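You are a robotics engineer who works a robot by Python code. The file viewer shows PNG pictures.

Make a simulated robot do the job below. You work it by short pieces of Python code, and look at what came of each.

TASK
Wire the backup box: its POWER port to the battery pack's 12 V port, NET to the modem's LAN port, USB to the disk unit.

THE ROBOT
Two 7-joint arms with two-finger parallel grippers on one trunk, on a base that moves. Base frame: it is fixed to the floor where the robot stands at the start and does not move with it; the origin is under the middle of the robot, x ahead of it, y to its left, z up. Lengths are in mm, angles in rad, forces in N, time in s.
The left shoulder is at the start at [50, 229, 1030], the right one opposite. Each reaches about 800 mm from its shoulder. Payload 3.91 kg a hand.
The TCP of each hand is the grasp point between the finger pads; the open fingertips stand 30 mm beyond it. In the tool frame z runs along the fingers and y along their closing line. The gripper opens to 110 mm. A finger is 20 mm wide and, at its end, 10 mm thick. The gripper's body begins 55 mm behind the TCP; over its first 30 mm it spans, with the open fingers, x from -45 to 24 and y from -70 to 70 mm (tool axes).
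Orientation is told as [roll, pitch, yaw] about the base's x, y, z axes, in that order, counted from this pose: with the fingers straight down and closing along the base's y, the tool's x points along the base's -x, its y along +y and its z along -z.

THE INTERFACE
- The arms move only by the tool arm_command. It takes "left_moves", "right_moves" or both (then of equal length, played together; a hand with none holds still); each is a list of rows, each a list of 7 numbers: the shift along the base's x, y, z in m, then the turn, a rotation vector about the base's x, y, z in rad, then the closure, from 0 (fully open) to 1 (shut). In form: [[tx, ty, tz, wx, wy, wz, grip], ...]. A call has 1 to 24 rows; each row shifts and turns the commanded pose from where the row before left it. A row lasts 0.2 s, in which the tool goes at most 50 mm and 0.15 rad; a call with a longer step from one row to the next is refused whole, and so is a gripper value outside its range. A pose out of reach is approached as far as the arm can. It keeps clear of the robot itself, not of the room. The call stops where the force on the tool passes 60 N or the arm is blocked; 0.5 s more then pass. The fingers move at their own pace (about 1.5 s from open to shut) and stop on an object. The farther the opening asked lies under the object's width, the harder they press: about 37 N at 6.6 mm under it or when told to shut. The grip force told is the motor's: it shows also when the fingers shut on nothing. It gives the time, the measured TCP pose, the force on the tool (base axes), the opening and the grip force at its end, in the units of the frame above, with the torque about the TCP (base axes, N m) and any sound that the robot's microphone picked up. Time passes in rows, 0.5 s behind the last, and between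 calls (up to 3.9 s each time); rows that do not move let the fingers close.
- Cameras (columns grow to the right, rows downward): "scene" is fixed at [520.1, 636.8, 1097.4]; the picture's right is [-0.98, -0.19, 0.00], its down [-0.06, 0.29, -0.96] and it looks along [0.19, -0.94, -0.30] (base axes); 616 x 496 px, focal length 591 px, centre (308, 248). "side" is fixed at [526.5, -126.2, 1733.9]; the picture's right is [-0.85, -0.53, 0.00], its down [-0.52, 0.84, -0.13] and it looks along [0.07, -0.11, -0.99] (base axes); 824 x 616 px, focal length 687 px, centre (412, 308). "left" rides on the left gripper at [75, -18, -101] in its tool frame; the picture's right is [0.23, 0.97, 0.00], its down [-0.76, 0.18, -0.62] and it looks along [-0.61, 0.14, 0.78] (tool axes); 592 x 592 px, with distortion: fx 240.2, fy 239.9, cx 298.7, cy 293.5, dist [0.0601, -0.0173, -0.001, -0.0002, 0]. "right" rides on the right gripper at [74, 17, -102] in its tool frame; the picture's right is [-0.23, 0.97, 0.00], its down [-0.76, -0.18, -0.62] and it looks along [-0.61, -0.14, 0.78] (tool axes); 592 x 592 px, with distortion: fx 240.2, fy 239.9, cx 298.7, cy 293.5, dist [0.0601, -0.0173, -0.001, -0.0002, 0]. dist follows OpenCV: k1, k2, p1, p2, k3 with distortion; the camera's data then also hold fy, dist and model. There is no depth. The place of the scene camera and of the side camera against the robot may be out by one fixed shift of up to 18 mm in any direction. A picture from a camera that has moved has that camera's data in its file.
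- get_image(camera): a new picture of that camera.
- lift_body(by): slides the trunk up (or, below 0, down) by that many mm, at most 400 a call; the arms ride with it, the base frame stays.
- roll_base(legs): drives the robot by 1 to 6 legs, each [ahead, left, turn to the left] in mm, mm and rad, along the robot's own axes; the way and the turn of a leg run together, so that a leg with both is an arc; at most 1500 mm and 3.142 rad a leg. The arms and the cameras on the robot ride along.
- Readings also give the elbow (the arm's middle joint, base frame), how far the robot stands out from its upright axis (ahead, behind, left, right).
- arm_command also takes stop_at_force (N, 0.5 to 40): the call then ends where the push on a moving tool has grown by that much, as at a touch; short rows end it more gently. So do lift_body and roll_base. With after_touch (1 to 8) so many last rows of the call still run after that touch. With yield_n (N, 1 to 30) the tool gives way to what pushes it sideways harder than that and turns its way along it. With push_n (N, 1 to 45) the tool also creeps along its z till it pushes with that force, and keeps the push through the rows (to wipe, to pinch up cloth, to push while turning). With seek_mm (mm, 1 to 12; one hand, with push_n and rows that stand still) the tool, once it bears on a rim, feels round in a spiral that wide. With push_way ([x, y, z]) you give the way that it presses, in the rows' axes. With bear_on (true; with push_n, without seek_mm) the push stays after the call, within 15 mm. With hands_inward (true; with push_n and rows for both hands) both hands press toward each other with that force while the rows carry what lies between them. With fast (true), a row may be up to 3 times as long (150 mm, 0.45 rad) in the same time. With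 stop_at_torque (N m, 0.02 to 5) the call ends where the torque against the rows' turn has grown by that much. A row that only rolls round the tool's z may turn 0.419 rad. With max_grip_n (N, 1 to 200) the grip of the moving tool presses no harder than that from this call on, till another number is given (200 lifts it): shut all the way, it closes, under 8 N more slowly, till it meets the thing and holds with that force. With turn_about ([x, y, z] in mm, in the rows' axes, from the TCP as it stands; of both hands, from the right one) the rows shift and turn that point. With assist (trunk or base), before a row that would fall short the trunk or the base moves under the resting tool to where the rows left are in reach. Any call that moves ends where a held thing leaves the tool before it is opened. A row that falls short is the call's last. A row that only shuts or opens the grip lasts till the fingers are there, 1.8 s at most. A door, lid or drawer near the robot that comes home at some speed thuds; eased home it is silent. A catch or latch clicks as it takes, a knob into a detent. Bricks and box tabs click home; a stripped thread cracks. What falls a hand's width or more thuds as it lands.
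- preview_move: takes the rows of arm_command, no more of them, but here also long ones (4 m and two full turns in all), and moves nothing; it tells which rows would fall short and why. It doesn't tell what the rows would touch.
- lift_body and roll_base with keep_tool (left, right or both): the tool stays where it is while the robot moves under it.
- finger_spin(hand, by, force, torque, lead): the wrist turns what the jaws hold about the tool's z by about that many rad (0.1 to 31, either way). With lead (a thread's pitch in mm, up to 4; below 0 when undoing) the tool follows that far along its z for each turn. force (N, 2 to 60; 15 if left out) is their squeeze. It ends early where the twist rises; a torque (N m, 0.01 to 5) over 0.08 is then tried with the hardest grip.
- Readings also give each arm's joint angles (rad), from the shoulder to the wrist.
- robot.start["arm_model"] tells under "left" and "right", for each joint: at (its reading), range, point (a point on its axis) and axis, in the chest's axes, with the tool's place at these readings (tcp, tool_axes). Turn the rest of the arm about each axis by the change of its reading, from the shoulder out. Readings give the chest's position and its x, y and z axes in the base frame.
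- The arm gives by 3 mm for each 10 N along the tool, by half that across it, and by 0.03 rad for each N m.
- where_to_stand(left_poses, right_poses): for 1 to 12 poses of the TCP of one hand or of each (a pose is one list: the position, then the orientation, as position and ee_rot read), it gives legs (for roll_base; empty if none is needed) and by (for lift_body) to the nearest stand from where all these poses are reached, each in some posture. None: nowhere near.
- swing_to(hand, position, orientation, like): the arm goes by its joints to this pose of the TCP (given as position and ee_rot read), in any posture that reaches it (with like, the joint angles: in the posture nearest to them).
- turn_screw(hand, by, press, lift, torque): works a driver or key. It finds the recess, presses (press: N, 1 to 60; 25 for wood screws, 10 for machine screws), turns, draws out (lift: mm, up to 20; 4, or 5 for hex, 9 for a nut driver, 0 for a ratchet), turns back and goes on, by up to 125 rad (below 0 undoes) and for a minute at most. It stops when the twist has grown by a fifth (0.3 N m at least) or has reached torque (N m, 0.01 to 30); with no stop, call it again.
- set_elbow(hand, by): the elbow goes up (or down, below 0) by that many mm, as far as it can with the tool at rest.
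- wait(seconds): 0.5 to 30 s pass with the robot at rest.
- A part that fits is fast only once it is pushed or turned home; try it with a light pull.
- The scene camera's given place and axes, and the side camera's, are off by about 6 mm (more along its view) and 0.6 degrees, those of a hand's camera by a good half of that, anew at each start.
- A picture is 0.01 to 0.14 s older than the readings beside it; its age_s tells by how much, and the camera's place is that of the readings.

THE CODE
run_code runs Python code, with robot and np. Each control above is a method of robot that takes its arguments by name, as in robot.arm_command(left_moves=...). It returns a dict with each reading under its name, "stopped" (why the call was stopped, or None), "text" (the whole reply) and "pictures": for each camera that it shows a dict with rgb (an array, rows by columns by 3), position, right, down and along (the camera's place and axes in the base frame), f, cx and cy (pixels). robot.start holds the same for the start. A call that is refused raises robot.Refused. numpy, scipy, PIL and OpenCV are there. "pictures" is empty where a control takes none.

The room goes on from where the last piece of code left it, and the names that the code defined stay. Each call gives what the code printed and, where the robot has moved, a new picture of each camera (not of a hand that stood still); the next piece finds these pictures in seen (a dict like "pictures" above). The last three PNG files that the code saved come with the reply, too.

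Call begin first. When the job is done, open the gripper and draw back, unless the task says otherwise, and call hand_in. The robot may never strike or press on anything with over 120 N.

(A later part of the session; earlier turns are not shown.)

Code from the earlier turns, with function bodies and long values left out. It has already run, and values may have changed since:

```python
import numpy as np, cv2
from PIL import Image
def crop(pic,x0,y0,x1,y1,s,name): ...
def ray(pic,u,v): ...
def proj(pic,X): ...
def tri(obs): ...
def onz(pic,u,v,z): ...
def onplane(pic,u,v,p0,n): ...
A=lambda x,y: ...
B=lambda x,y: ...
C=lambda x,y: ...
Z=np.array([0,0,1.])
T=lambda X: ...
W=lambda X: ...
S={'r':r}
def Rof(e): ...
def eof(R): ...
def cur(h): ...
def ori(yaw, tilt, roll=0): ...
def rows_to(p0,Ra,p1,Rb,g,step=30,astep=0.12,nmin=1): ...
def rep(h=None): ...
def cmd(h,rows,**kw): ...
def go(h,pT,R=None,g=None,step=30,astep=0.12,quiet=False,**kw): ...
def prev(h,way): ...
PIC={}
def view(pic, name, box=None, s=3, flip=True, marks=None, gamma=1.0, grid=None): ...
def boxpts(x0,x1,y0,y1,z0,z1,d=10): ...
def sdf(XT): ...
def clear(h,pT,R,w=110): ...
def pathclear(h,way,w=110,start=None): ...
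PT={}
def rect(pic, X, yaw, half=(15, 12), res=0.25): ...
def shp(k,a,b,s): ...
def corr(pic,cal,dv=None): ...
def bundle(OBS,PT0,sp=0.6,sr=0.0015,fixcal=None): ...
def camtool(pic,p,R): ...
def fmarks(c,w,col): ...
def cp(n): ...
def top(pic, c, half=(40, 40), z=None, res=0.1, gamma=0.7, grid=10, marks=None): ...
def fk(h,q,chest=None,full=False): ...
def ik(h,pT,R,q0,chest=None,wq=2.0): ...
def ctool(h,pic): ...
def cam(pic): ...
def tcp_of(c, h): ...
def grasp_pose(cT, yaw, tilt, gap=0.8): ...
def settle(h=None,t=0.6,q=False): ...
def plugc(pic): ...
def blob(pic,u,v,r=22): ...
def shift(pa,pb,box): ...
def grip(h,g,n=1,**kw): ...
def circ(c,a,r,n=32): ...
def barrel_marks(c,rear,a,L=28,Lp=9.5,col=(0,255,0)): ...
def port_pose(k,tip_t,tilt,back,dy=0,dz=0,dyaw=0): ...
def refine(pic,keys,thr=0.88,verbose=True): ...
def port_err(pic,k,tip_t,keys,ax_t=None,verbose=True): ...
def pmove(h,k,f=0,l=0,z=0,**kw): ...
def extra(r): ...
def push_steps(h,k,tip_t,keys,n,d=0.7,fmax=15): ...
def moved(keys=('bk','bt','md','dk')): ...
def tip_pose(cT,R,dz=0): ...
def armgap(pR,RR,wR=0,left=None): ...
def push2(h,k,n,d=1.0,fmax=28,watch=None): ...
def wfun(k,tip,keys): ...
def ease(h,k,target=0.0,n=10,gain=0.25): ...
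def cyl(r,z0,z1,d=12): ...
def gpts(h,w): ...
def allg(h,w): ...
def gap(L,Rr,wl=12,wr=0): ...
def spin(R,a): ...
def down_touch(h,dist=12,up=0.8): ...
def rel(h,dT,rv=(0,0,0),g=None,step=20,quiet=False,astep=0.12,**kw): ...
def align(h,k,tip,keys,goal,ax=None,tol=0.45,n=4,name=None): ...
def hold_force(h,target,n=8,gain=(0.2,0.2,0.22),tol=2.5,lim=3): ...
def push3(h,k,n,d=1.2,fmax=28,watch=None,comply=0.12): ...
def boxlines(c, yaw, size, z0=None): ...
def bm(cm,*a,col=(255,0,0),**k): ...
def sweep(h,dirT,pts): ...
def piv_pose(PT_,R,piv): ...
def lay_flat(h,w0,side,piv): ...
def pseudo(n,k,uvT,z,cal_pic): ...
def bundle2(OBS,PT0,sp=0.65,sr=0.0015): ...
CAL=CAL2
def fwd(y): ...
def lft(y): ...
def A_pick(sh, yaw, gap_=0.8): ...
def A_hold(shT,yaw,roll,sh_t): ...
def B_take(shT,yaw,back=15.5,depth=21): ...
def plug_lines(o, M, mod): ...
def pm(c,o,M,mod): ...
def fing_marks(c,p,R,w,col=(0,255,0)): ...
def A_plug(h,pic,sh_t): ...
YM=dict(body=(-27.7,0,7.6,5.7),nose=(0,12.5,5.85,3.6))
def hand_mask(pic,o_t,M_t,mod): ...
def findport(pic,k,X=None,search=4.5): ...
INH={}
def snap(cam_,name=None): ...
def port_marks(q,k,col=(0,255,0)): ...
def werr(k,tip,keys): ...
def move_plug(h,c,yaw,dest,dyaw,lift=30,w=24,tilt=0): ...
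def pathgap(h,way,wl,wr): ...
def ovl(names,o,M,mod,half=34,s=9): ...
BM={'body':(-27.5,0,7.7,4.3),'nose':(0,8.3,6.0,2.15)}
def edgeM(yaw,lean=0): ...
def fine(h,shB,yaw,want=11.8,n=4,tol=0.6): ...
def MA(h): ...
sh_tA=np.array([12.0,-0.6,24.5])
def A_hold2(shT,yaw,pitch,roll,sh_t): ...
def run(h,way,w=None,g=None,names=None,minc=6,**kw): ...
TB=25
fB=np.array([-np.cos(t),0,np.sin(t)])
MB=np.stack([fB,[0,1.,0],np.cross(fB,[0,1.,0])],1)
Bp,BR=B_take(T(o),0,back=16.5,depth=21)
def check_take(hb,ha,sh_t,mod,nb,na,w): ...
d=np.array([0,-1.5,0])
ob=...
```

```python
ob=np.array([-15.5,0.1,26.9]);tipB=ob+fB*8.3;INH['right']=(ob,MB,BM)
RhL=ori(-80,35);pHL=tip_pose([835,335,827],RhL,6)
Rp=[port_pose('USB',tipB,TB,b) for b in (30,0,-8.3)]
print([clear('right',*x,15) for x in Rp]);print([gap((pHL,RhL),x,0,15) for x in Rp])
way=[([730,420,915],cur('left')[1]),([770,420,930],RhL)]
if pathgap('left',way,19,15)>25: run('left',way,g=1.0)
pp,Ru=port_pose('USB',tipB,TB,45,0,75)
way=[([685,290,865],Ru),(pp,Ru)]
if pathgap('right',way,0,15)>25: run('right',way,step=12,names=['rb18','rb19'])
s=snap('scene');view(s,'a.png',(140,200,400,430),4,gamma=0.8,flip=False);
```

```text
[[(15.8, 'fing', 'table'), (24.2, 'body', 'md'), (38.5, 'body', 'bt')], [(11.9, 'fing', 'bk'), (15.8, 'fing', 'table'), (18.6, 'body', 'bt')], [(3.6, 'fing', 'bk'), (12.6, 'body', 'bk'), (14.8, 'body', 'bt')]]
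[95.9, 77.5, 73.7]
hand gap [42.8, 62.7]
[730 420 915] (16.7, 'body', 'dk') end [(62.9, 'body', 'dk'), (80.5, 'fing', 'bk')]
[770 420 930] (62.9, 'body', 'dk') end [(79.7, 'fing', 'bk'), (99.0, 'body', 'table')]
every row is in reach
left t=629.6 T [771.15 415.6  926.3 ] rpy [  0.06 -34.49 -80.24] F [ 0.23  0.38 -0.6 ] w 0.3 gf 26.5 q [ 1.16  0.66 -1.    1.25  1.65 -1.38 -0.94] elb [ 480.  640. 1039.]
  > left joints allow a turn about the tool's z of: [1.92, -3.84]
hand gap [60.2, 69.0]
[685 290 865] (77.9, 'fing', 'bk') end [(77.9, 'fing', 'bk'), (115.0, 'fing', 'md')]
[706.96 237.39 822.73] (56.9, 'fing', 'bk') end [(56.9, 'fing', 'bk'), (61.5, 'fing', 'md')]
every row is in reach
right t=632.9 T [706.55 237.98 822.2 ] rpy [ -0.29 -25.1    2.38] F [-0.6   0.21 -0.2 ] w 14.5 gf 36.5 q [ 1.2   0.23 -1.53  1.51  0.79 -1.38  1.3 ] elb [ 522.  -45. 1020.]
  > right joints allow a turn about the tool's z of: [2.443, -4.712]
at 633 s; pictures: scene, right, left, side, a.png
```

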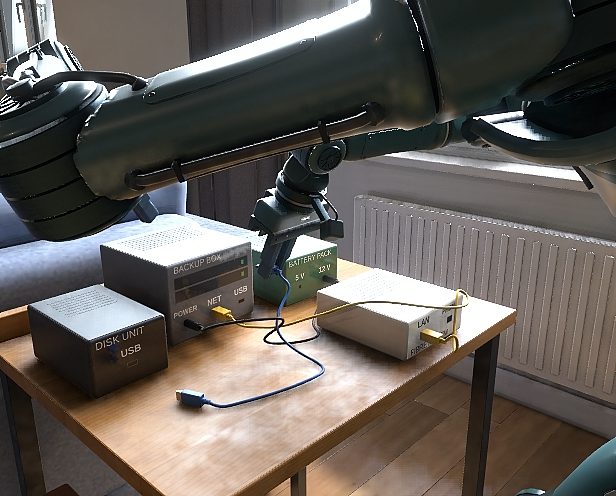

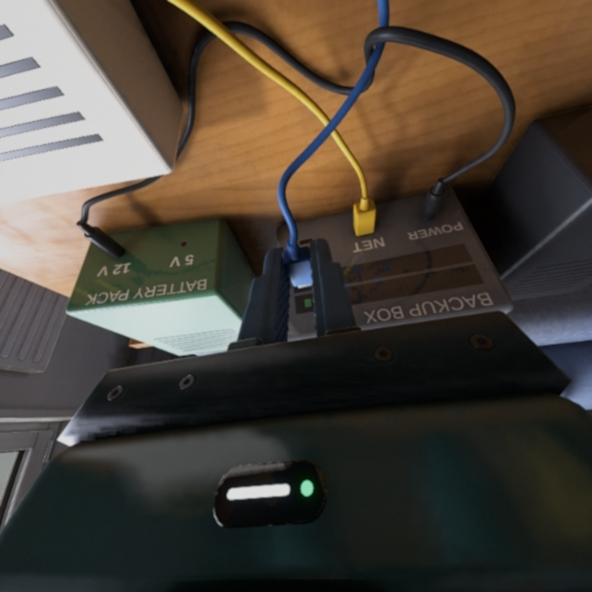

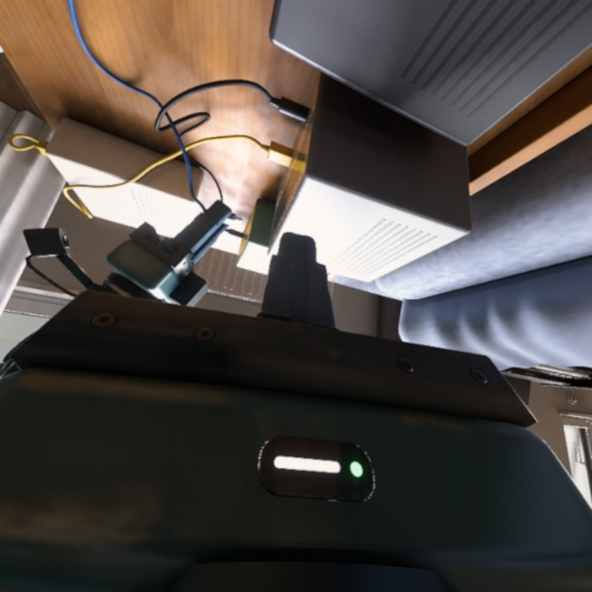

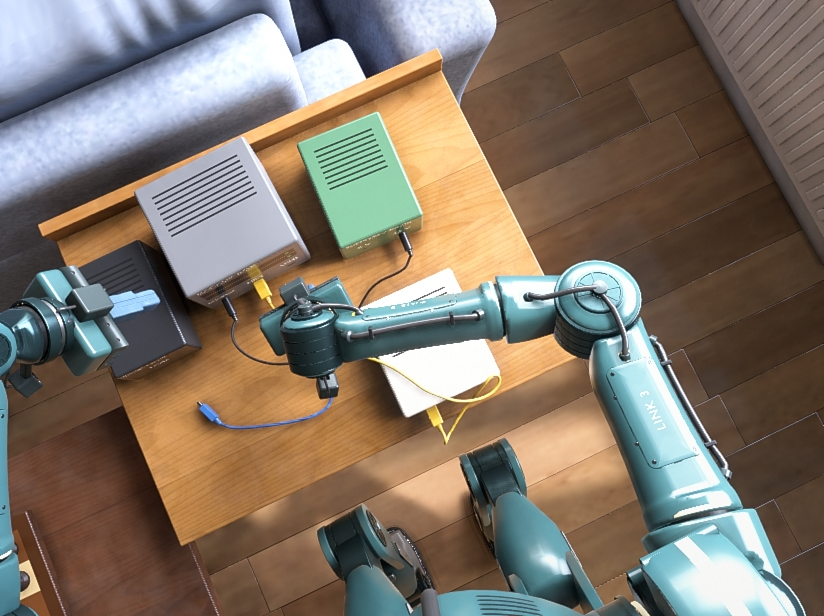

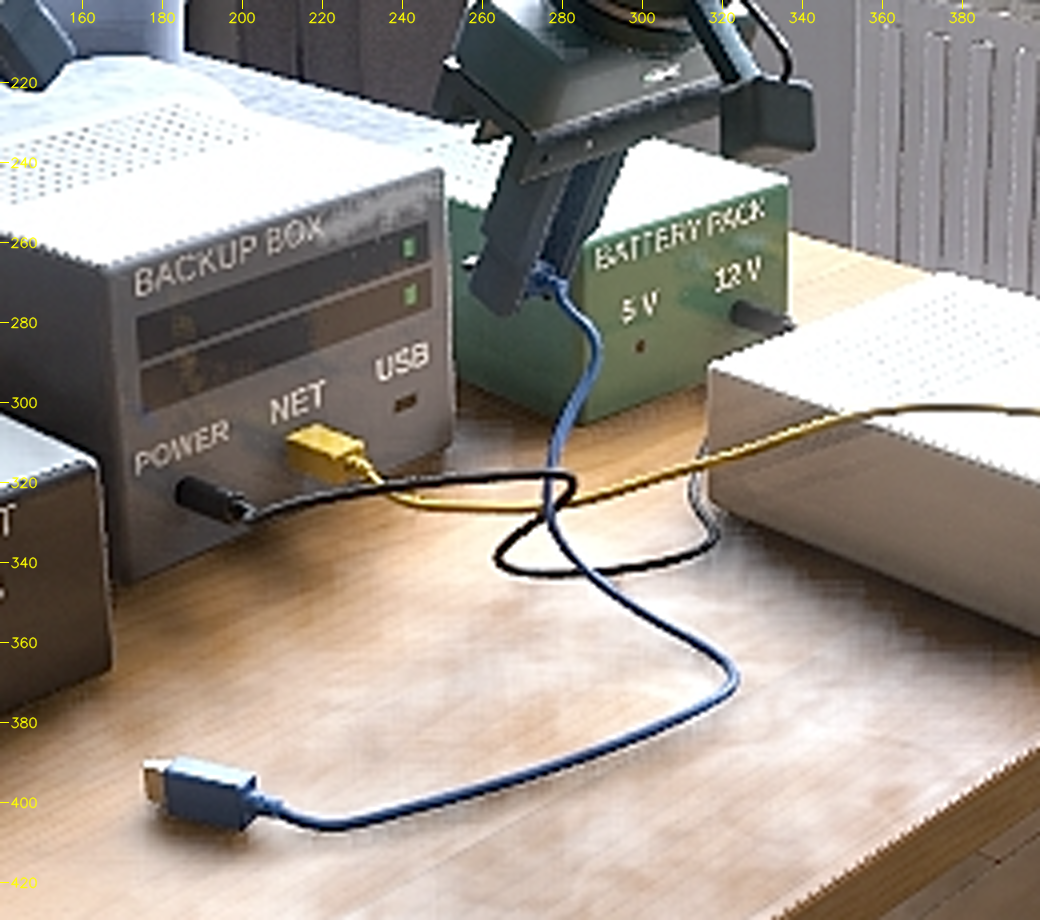

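```python
names=[]
for i,(b,dy,dz) in enumerate([(35,0,30),(30,0,3),(22,-12,3),(14,0,0.5)]):
    pp,Ru=port_pose('USB',tipB,TB,b,dy,dz)
    cl=[c for c in clear('right',pp,Ru,15) if c[2]!='table'];print(cl[:1])
    if cl[0][0]<10: continue
    go('right',pp,Ru,step=10,quiet=True);settle(q=True);p=snap('right','ru%d'%i);names.append('ru%d'%i);c=cam(p)
    for k in ('USB','5V','dUSB'):
        uv0=proj(c,PT[k])
        if 10<uv0[0]<582 and 10<uv0[1]<400:
            uv,cc,ab=findport(c,k,search=5);print(i,k,uv.round(1),'%.2f'%cc,np.round(ab,1))
ims=[view(PIC[n],None,(220,220,400,340),4,gamma=0.6,marks=sum([port_marks(cam(PIC[n]),k) for k in ('NET','USB')],[])) for n in names]
ims+= [ims[0]*0]*(4-len(ims))
Image.fromarray(np.vstack([np.hstack(ims[i:i+2]) for i in (0,2)])).save('a.png');rep('right')
```

```text
[(46.9, 'fing', 'bk')]
0 USB [316.2 280.1] -1.00 [-5.5 -5.5]
0 5V [168.6 280. ] 0.97 [-0.7  0.1]
[(27.0, 'body', 'md')]
1 USB [314.8 298.8] 0.97 [ 0.8 -0.7]
1 5V [161.1 307.8] 0.96 [ 0.7 -0.6]
[(30.5, 'body', 'md')]
2 USB [334.5 296.6] -1.00 [-5.5 -5.5]
2 5V [165.2 300.7] 0.96 [-1.  -1.9]
[(25.9, 'body', 'bt')]
3 USB [312.2 296.4] 0.98 [ 0.8 -0.7]
3 5V [142.6 305.5] 0.96 [ 0.6 -0.8]
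right t=639.2 T [736.42 236.6  748.2 ] rpy [  0.17 -24.98   2.61] F [-0.56  0.71 -0.9 ] w 14.5 gf 37.4 q [ 1.11  0.15 -1.58  1.23  0.74 -1.17  1.21] elb [514. -21. 996.]
at 639 s; pictures: scene, right, side, a.png
```

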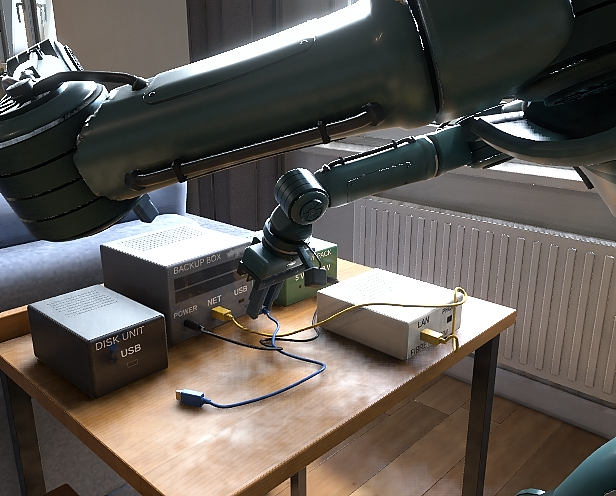

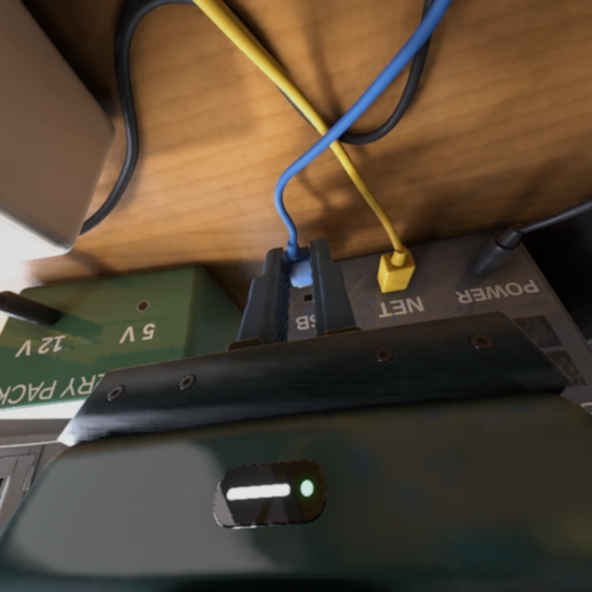

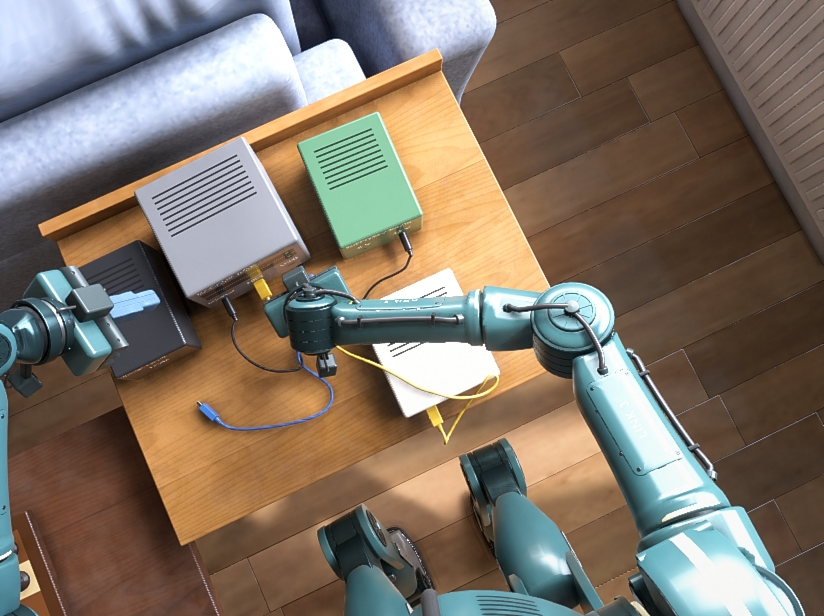

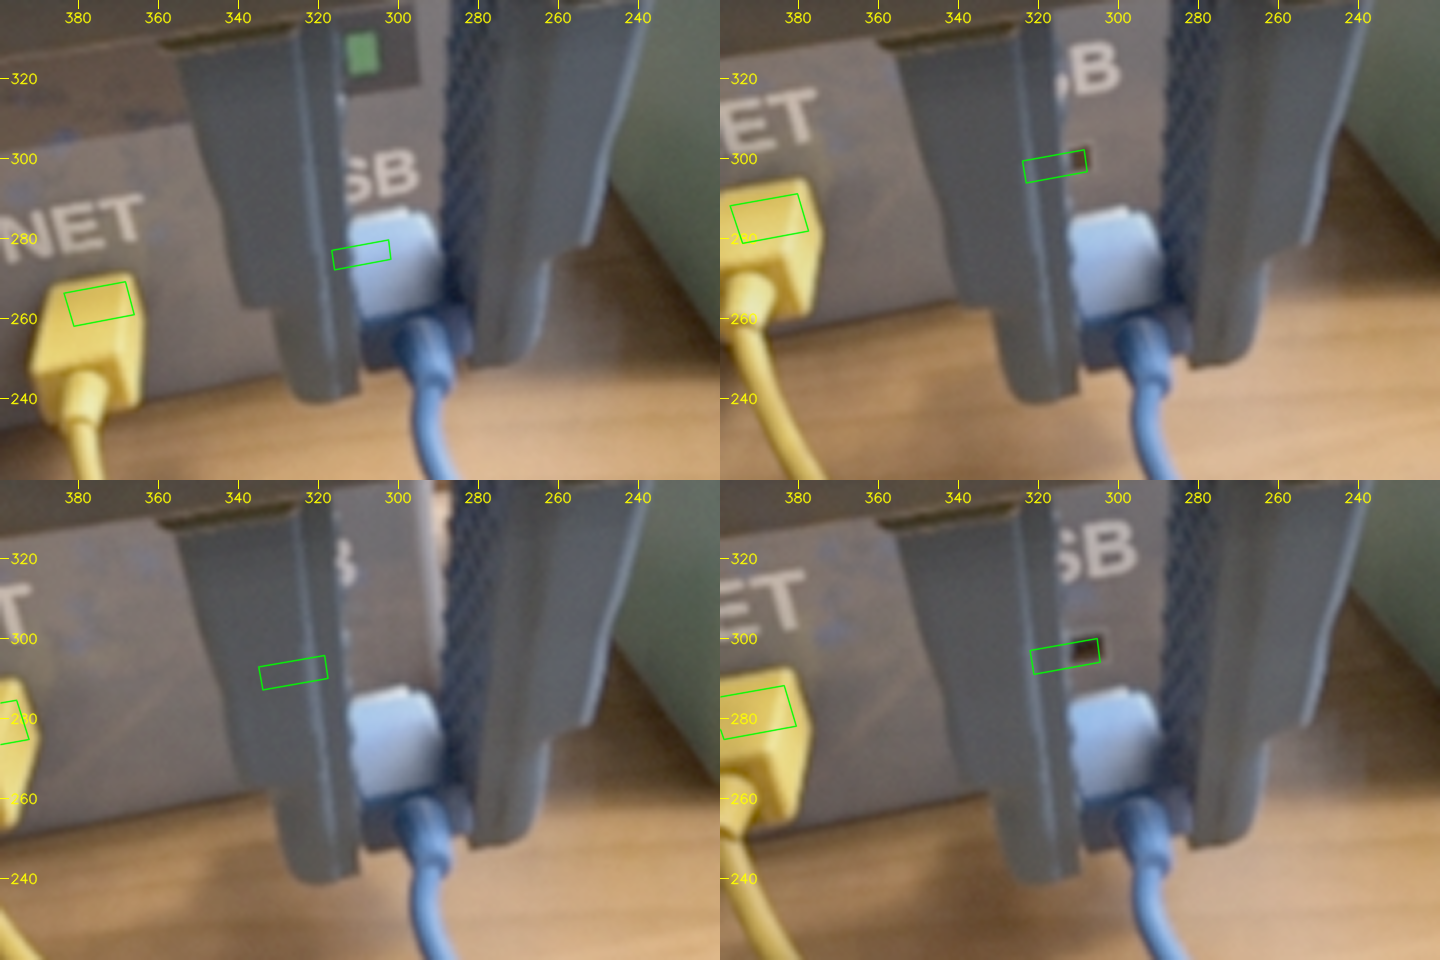

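```python
way=[(pHL+[-8,25,45],RhL),(pHL+[0,0,10],RhL)]
if pathgap('left',way,0,15)>25 and run('left',way,step=20):
    rel('left',[0,0,-25],step=2,stop_at_force=3)
    r=cmd('left',[[0,0,0,0,0,0,1.0]]*10,push_n=28,push_way=[0,0,-1],bear_on=True);rep()
    p,e,q=align('right','USB',tipB,['USB','5V'],[-5,0,0.2],fB,name='ru5',tol=0.5,n=5)
    pB,RB=tcp_of(q,'right')
    view(p,'a.png',(250,230,410,330),9,gamma=0.6,marks=sum([port_marks(q,k) for k in ('NET','USB')],[])+pm(q,pB+RB@ob,RB@MB,BM));rep()
```

```text
hand gap [108.4, 93.5]
[824.01 376.95 902.57] (45.3, 'fing', 'bk') end [(45.3, 'fing', 'bk'), (101.8, 'fing', 'dk')]
[832.01 351.95 867.57] (10.3, 'fing', 'bk') end [(10.3, 'fing', 'bk'), (73.4, 'body', 'bk')]
every row is in reach
left t=641.4 T [830.83 351.6  866.7 ] rpy [  0.23 -35.18 -80.47] F [ 0.23  0.38 -0.1 ] w 0.3 gf 26.7 q [ 1.2   0.32 -1.03  0.75  1.58 -1.29 -1.14] elb [ 524.  543. 1030.]
  > left joints allow a turn about the tool's z of: [1.745, -4.014]
left t=643.4 T [830.38 354.39 857.3 ] rpy [  0.29 -35.18 -80.3 ] F [-1.05  0.17  1.  ] w 0.3 gf 26.7 q [ 1.18  0.31 -1.02  0.73  1.57 -1.28 -1.16] elb [ 520.  541. 1024.]
STOPPED: stopped in row 8 (left hand): the force on the tool changed by as much as was asked; the commanded pose now lies on the row's line, as far along as the tool got
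  > left joints allow a turn about the tool's z of: [1.745, -4.189]
  > stopped in row 8 (left hand): the force on the tool changed by as much as was asked; the commanded pose now lies on the row's line, as far along as the tool got
left t=645.6 T [831.05 354.45 857.  ] rpy [  0.4  -36.21 -80.3 ] F [-7.02  4.81 28.5 ] w 0.3 gf 26.9 q [ 1.18  0.3  -1.01  0.7   1.58 -1.28 -1.19] elb [ 521.  542. 1026.]
right t=645.6 T [734.62 236.65 749.5 ] rpy [  0.23 -25.21   2.61] F [-0.28  0.06 -0.5 ] w 14.5 gf 36.4 q [ 1.11  0.15 -1.58  1.23  0.74 -1.17  1.21] elb [516. -20. 993.]
  > left joints allow a turn about the tool's z of: [1.745, -4.189]
   USB ncc 0.98 off [ 0.8 -0.6]
   5V ncc 0.96 off [ 0.6 -0.5]
   pose shift [-0.18  0.74 -0.44] [-0.    0.02  0.03] res [ 0.06 -0.09  0.    0.03]
tip rel port (fwd,left,up): [-17.07  -1.04   0.28] axis yaw 0.09 pitch 0.19
tip rel port (fwd,left,up): [-4.76  0.44 -0.07] axis yaw 0.08 pitch -0.08
left t=648.6 T [831.05 354.45 857.  ] rpy [  0.63 -36.21 -80.41] F [-6.25  4.35 26.8 ] w 0.3 gf 26.6 q [ 1.18  0.3  -1.01  0.7   1.58 -1.28 -1.19] elb [ 521.  542. 1026.]
right t=648.6 T [747.17 238.83 748.2 ] rpy [  0.23 -24.92   2.55] F [-5.9  -1.68  2.2 ] w 14.5 gf 36.9 q [ 1.11  0.12 -1.56  1.15  0.76 -1.15  1.16] elb [516. -14. 990.]
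at 649 s; pictures: scene, right, left, side, a.png
```

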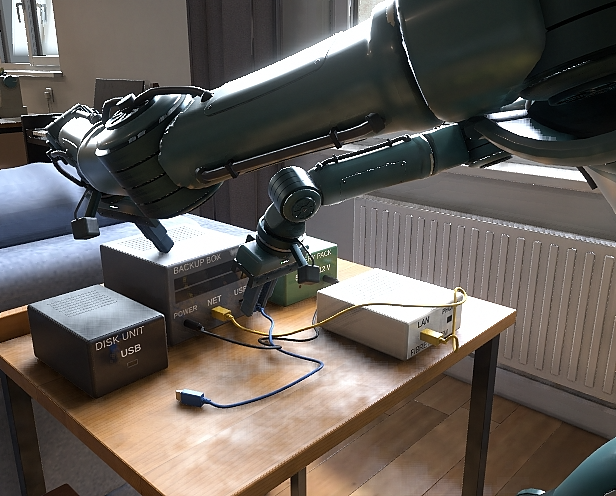

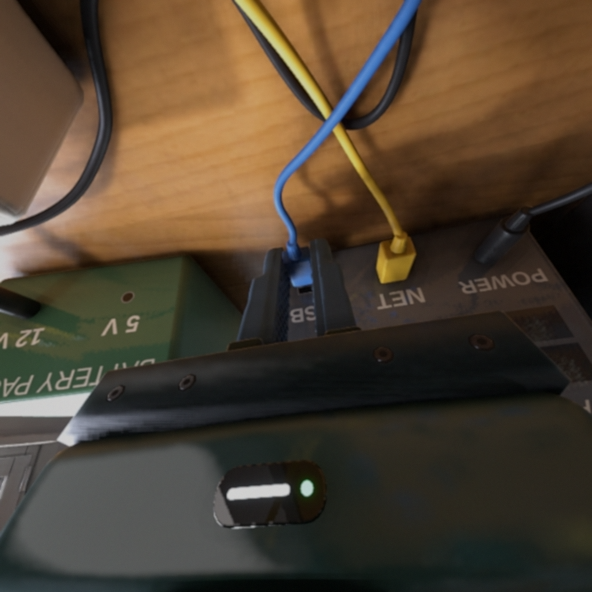

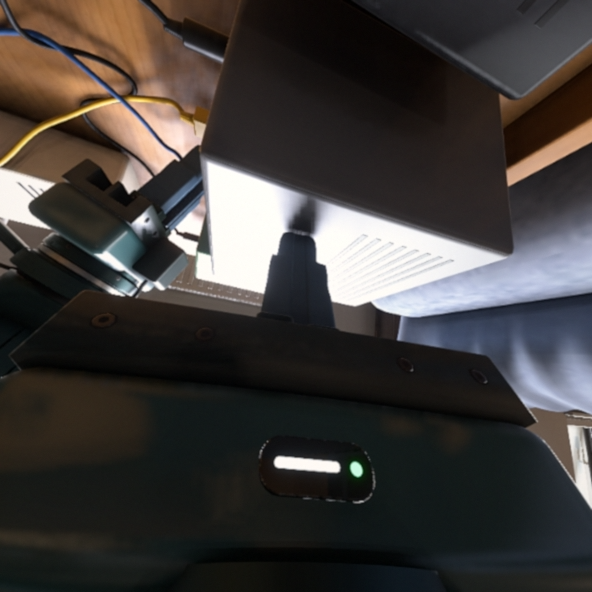

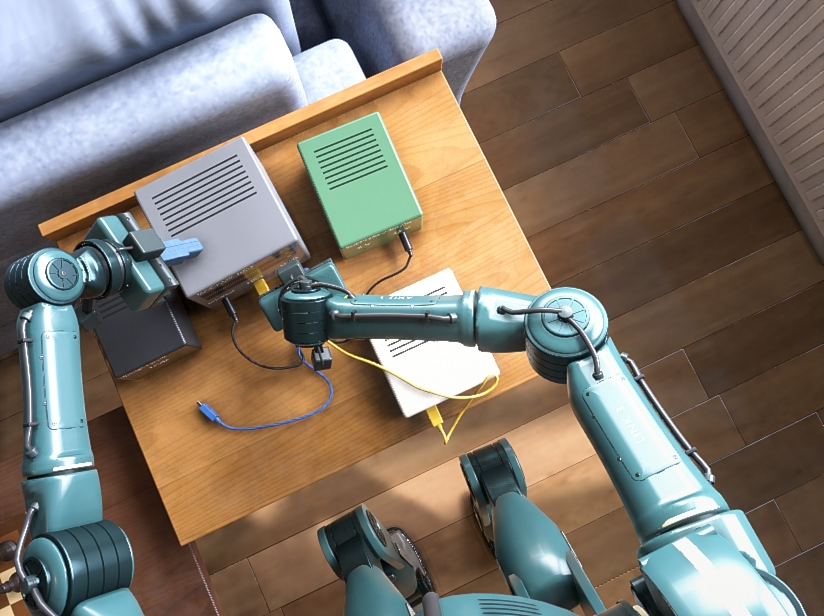

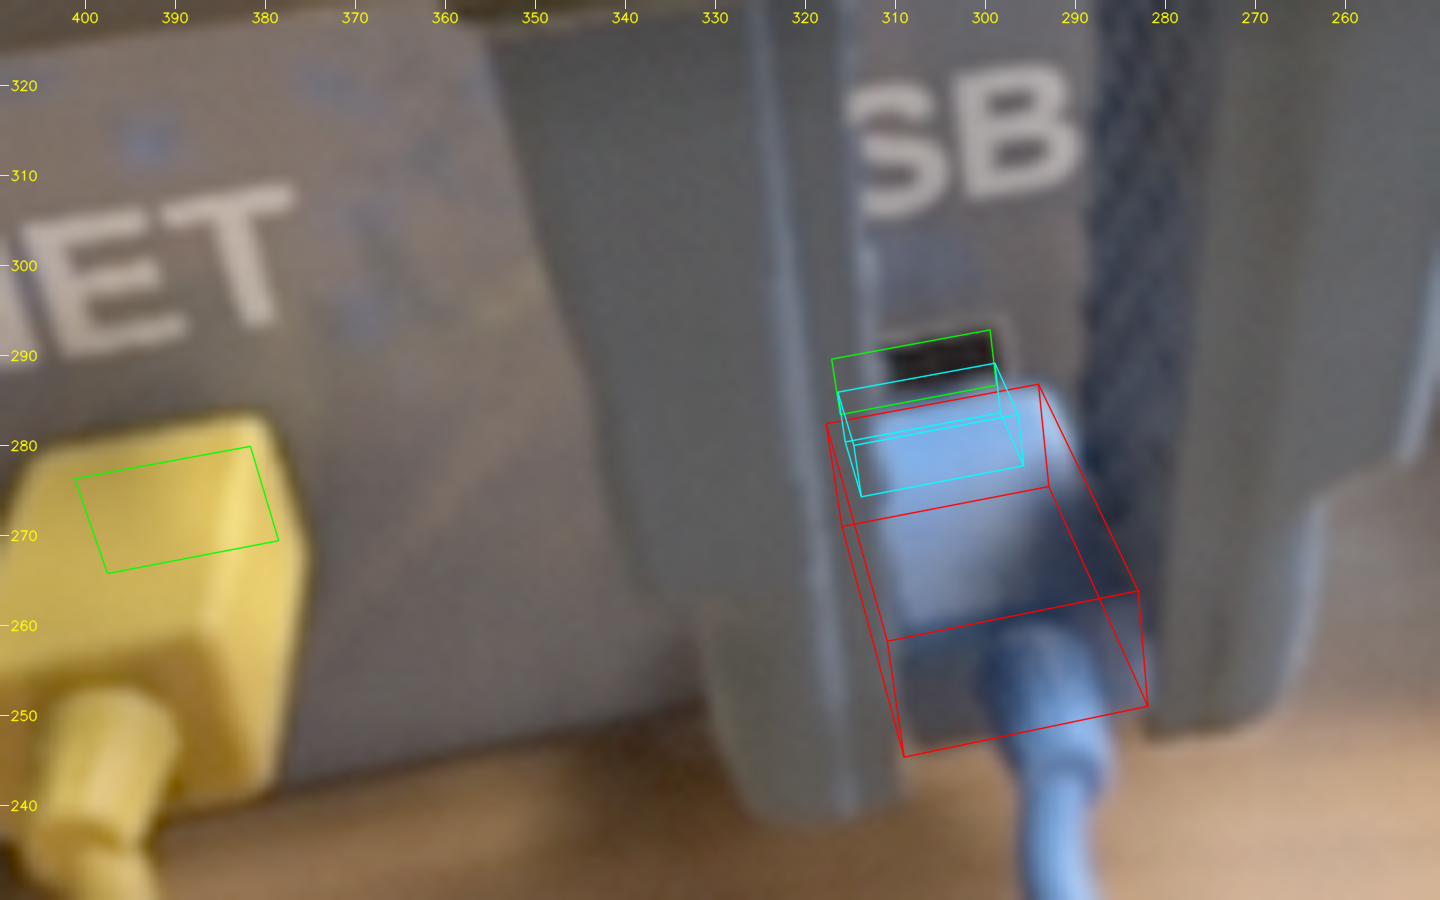

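```python
settle('right');s0=snap('scene','s_c0');l0=snap('left','l_c0')
pmove('right','USB',-4,0,0,step=2,quiet=True);settle('right')
p=snap('right','ru6');e,q=port_err(p,'USB',tipB,['USB','5V'],fB)
pB,RB=tcp_of(q,'right')
a=view(s0,None,(215,215,345,335),6,gamma=0.7,flip=False)
b=view(l0,None,(130,110,260,310),4,gamma=0.7,flip=False);b=cv2.resize(b,(int(b.shape[1]*a.shape[0]/b.shape[0]),a.shape[0]))
Image.fromarray(np.hstack([a,b])).save('a.png')
view(p,'b.png',(250,230,410,330),9,gamma=0.6,marks=sum([port_marks(q,k) for k in ('NET','USB')],[])+pm(q,pB+RB@ob,RB@MB,BM));
```

```text
right t=649.2 T [747.12 238.92 747.9 ] rpy [  0.23 -24.92   2.66] F [-6.53 -0.31  1.3 ] w 14.5 gf 37.0 q [ 1.11  0.12 -1.56  1.15  0.76 -1.15  1.16] elb [516. -14. 990.]
right t=650.7 T [746.04 238.95 746.9 ] rpy [  0.17 -25.21   2.55] F [1.47 0.1  0.2 ] w 14.5 gf 37.3 q [ 1.11  0.13 -1.57  1.17  0.75 -1.15  1.17] elb [517. -13. 990.]
   USB ncc 0.98 off [ 0.4 -0.7]
   5V ncc 0.96 off [-0.4 -1. ]
   pose shift [-0.72  0.39 -0.38] [ 0.04 -0.02 -0.04] res [ 0.09  0.03 -0.06 -0.08]
tip rel port (fwd,left,up): [-6.71  0.43 -1.41] axis yaw 0.02 pitch 0.24
at 651 s; pictures: scene, side, a.png, b.png
```

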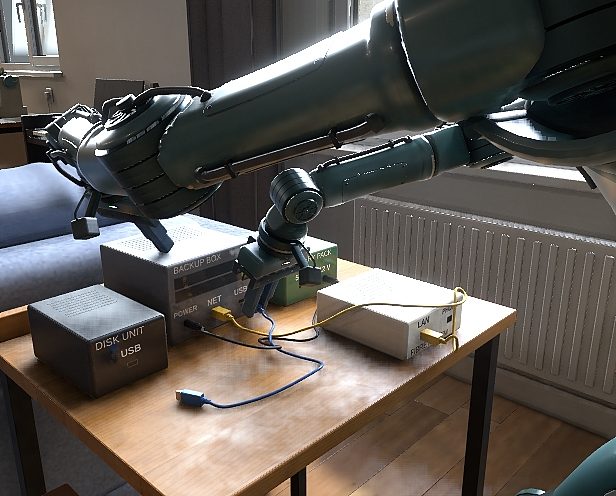

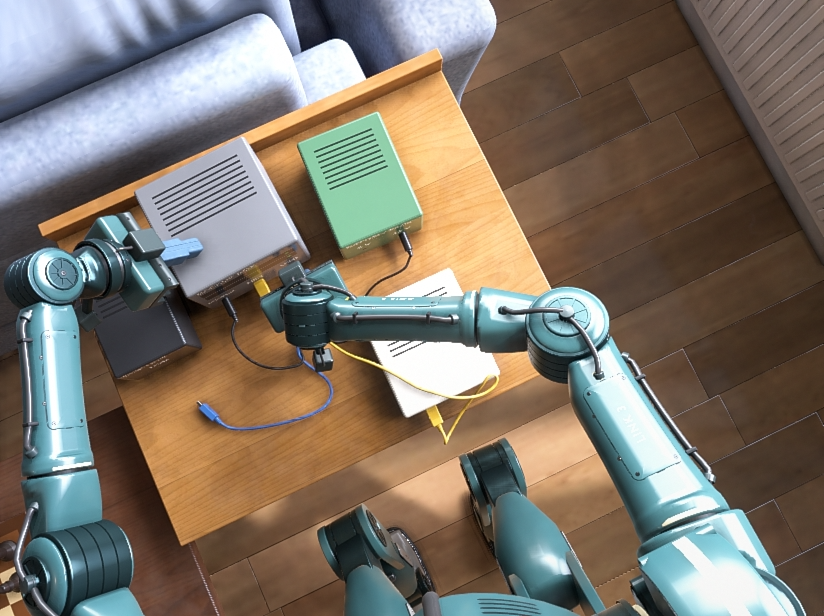

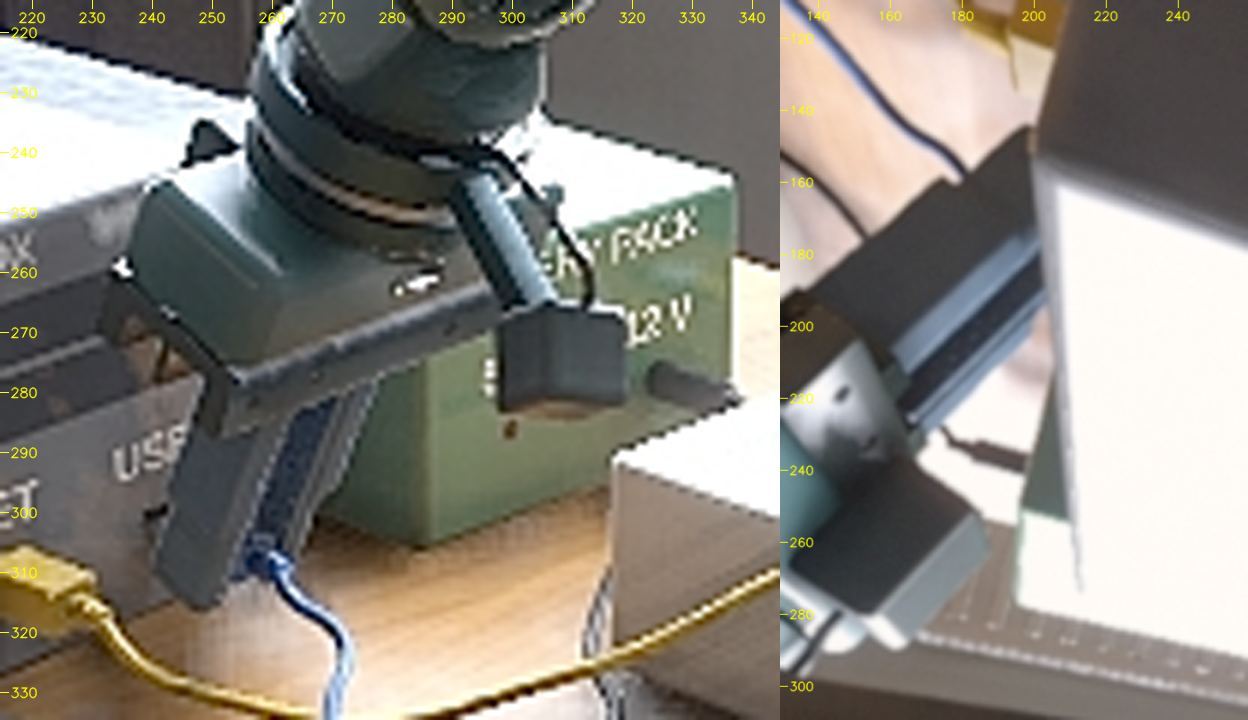

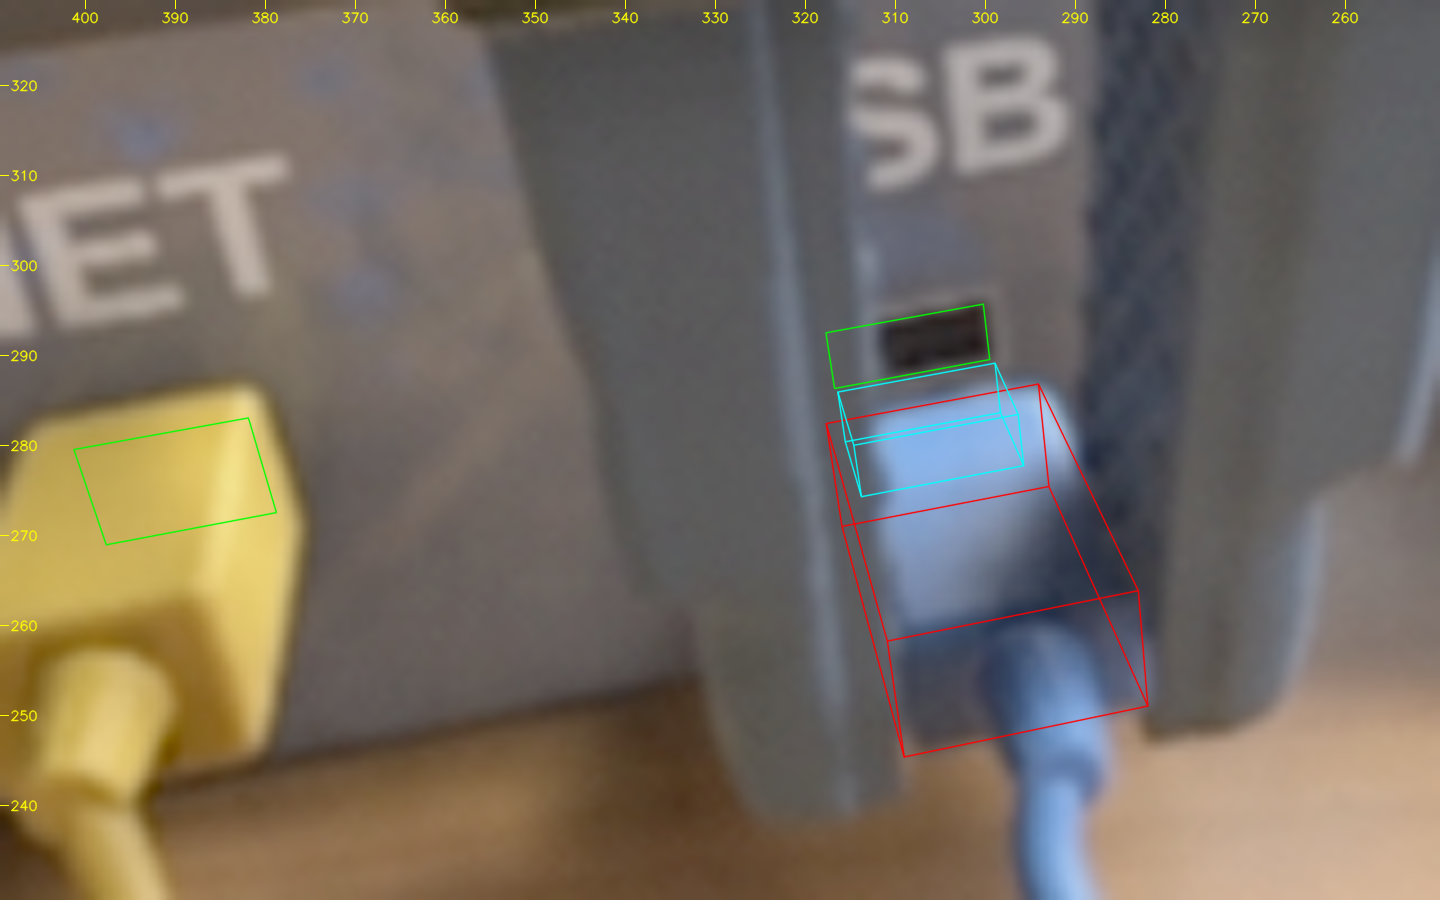

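```python
s=PIC['s_c0'];cs=cam(s);p5=PIC['ru5'];pB,RB=tcp_of(cam(p5),'right')
mk=fing_marks(cs,pB,RB,15)+pm(cs,pB+RB@ob,RB@MB,BM)+sum([port_marks(cs,k,(255,0,255)) for k in ('USB','5V')],[])
f=W(fwd(2.6));l=W(lft(2.6));mk+=pm(cs,PT['NET'],np.stack([f,l,Z],1),{'body':YM['body'],'nose':(0,0.1,5.85,3.6)})
a=view(s,None,(205,280,275,330),11,gamma=0.6,flip=False,marks=mk);b=view(s,None,(205,280,275,330),11,gamma=0.6,flip=False)
Image.fromarray(np.vstack([a,b])).save('a.png')
print(proj(cs,PT['USB']),proj(cs,PT['USB']+f*5),proj(cs,PT['USB']+l*5))
```

```text
Traceback (most recent call last):
  File "code127", line 1, in <module>
    s=PIC['s_c0'];cs=cam(s);p5=PIC['ru5'];pB,RB=tcp_of(cam(p5),'right')
                     ~~~^^^
  File "code26", line 18, in cam
    h=pic['hand'];a=corr(pic,CAL['L' if h=='left' else 'R']);c=ctool(h,pic);q=dict(a)
      ~~~^^^^^^^^
KeyError: 'hand'
at 651 s; pictures: none, as the robot has not moved
```

```python
print(list(CAL.keys()))
s=PIC['s_c0']
try: cs=corr(s,CAL['scene'])
except Exception as ex: print(ex);cs=s
p5=PIC['ru5'];pB,RB=tcp_of(cam(p5),'right')
f=W(fwd(2.6));l=W(lft(2.6))
def allm(cs):
    mk=fing_marks(cs,pB,RB,15)+pm(cs,pB+RB@ob,RB@MB,BM)+sum([port_marks(cs,k,(255,0,255)) for k in ('USB','5V')],[])
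    return mk+pm(cs,PT['NET'],np.stack([f,l,Z],1),{'body':YM['body'],'nose':(0,0.1,5.85,3.6)})
a=view(s,None,(205,280,305,325),13,gamma=0.6,flip=False,marks=allm(cs));b=view(s,None,(205,280,305,325),13,gamma=0.6,flip=False)
Image.fromarray(np.vstack([a,b])).save('a.png')
print(proj(cs,PT['USB']),proj(cs,PT['USB']+f*5),proj(cs,PT['USB']+l*5))
```

```text
['L', 'R']
'scene'
[243.92 303.57] [241.79 302.8 ] [241.66 304.48]
at 651 s; pictures: a.png
```

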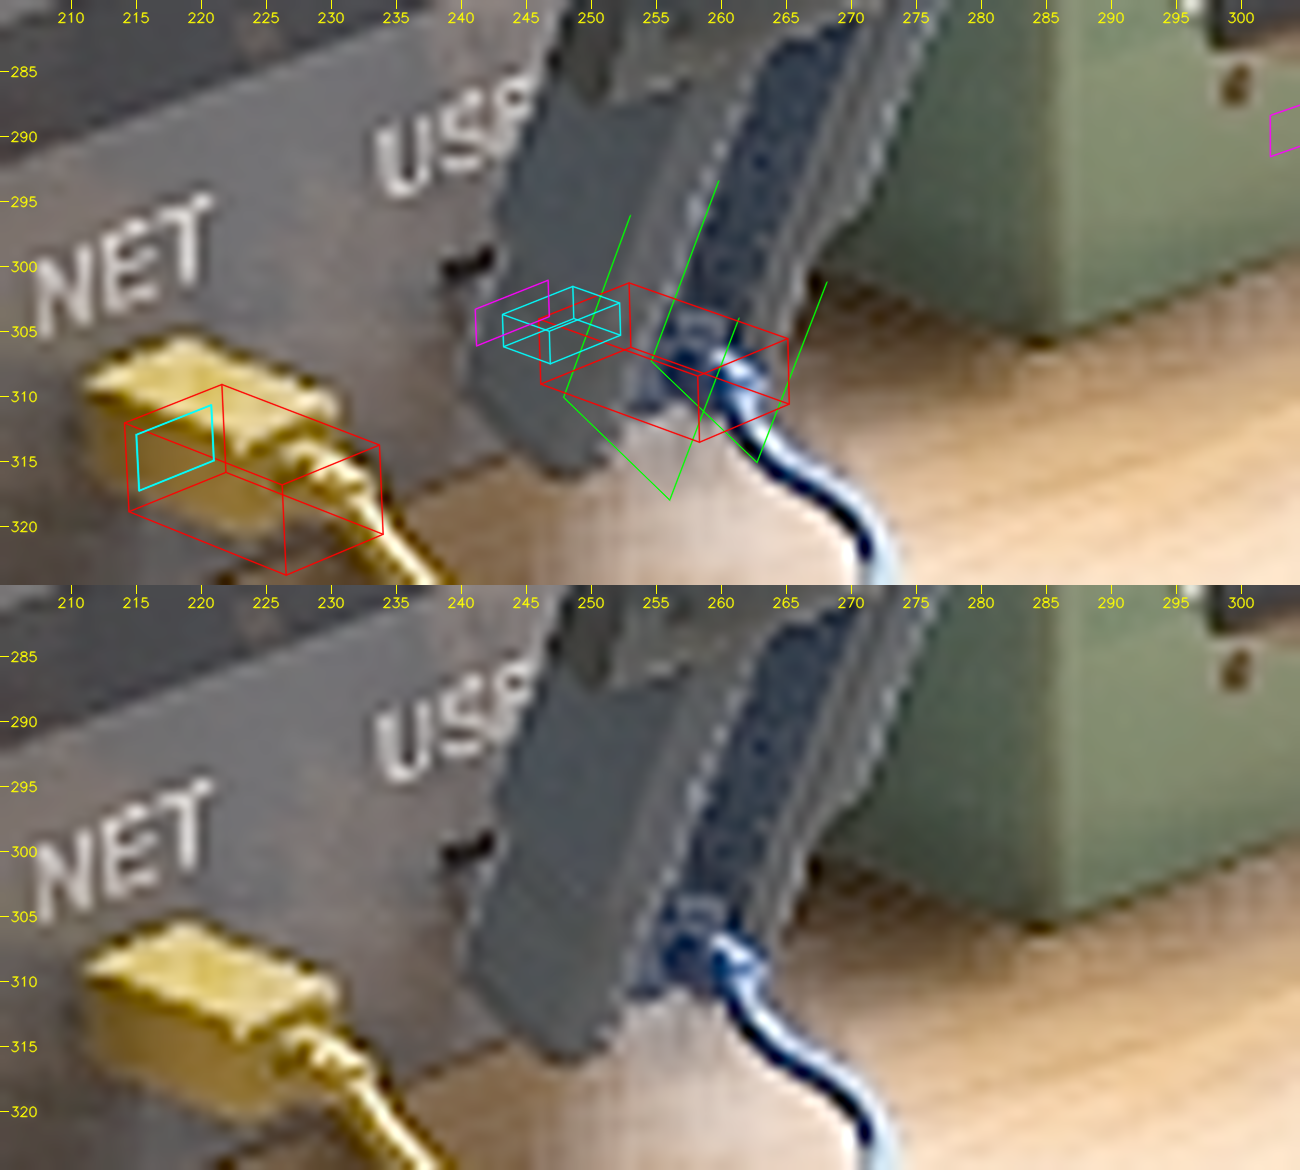

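```python
c5=cam(PIC['ru5']);ray=PT['USB']-c5['position'];ray/=np.linalg.norm(ray);print(T(ray))
PT['USB']=PT['USB']-ray*4.3/(ray@W(fwd(2.6)));print(T(PT['USB']))
pmove('right','USB',-2,0,2,step=2,quiet=True)
p,e,q=align('right','USB',tipB,['USB'],[-3.0,0,0.1],fB,name='ru7',tol=0.5,n=5)
pB,RB=tcp_of(q,'right');rep('right');print([k for k in S['r'].keys()])
view(p,'a.png',(270,250,340,310),16,gamma=0.6,marks=sum([port_marks(q,k) for k in ('USB',)],[])+pm(q,pB+RB@ob,RB@MB,BM));
```

```text
[ 0.88 -0.05 -0.47]
[781.28 241.31 732.23]
   USB ncc 0.97 off [ 0.9 -0.3]
   pose shift [-0.09  0.84 -0.26] [0.01 0.   0.01] res [ 0.07 -0.03]
tip rel port (fwd,left,up): [-3.46 -0.31 -2.14] axis yaw 0.09 pitch 0.19
tip rel port (fwd,left,up): [-4.05 -0.24  1.82] axis yaw 0.05 pitch 0.23
tip rel port (fwd,left,up): [-3.9   0.65 -1.01] axis yaw 0.13 pitch 0.19
tip rel port (fwd,left,up): [-1.96  0.25  1.09] axis yaw 0.07 pitch 0.24
tip rel port (fwd,left,up): [-3.47 -0.52 -1.25] axis yaw 0.09 pitch 0.19
right t=656.8 T [743.65 237.1  749.5 ] rpy [  0.17 -25.21   2.55] F [ 0.94 -0.    0.7 ] w 14.5 gf 37.1 q [ 1.11  0.13 -1.56  1.18  0.75 -1.16  1.17] elb [519. -18. 990.]
['stopped', 'text', 'time', 'left_position', 'left_ee_rot', 'left_force', 'left_mean force', 'left_still pressing with', 'left_ft_torque', 'left_grip_width', 'left_finger_force', 'left_joint angles', 'left_elbow', 'right_position', 'right_ee_rot', 'right_force', 'right_mean force', 'right_ft_torque', 'right_grip_width', 'right_finger_force', 'right_joint angles', 'right_elbow', 'trunk travel left (down, up)', 'robot x, y, heading', 'stands out', 'chest position', 'chest axes', 'pictures']
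at 657 s; pictures: scene, side, a.png
```

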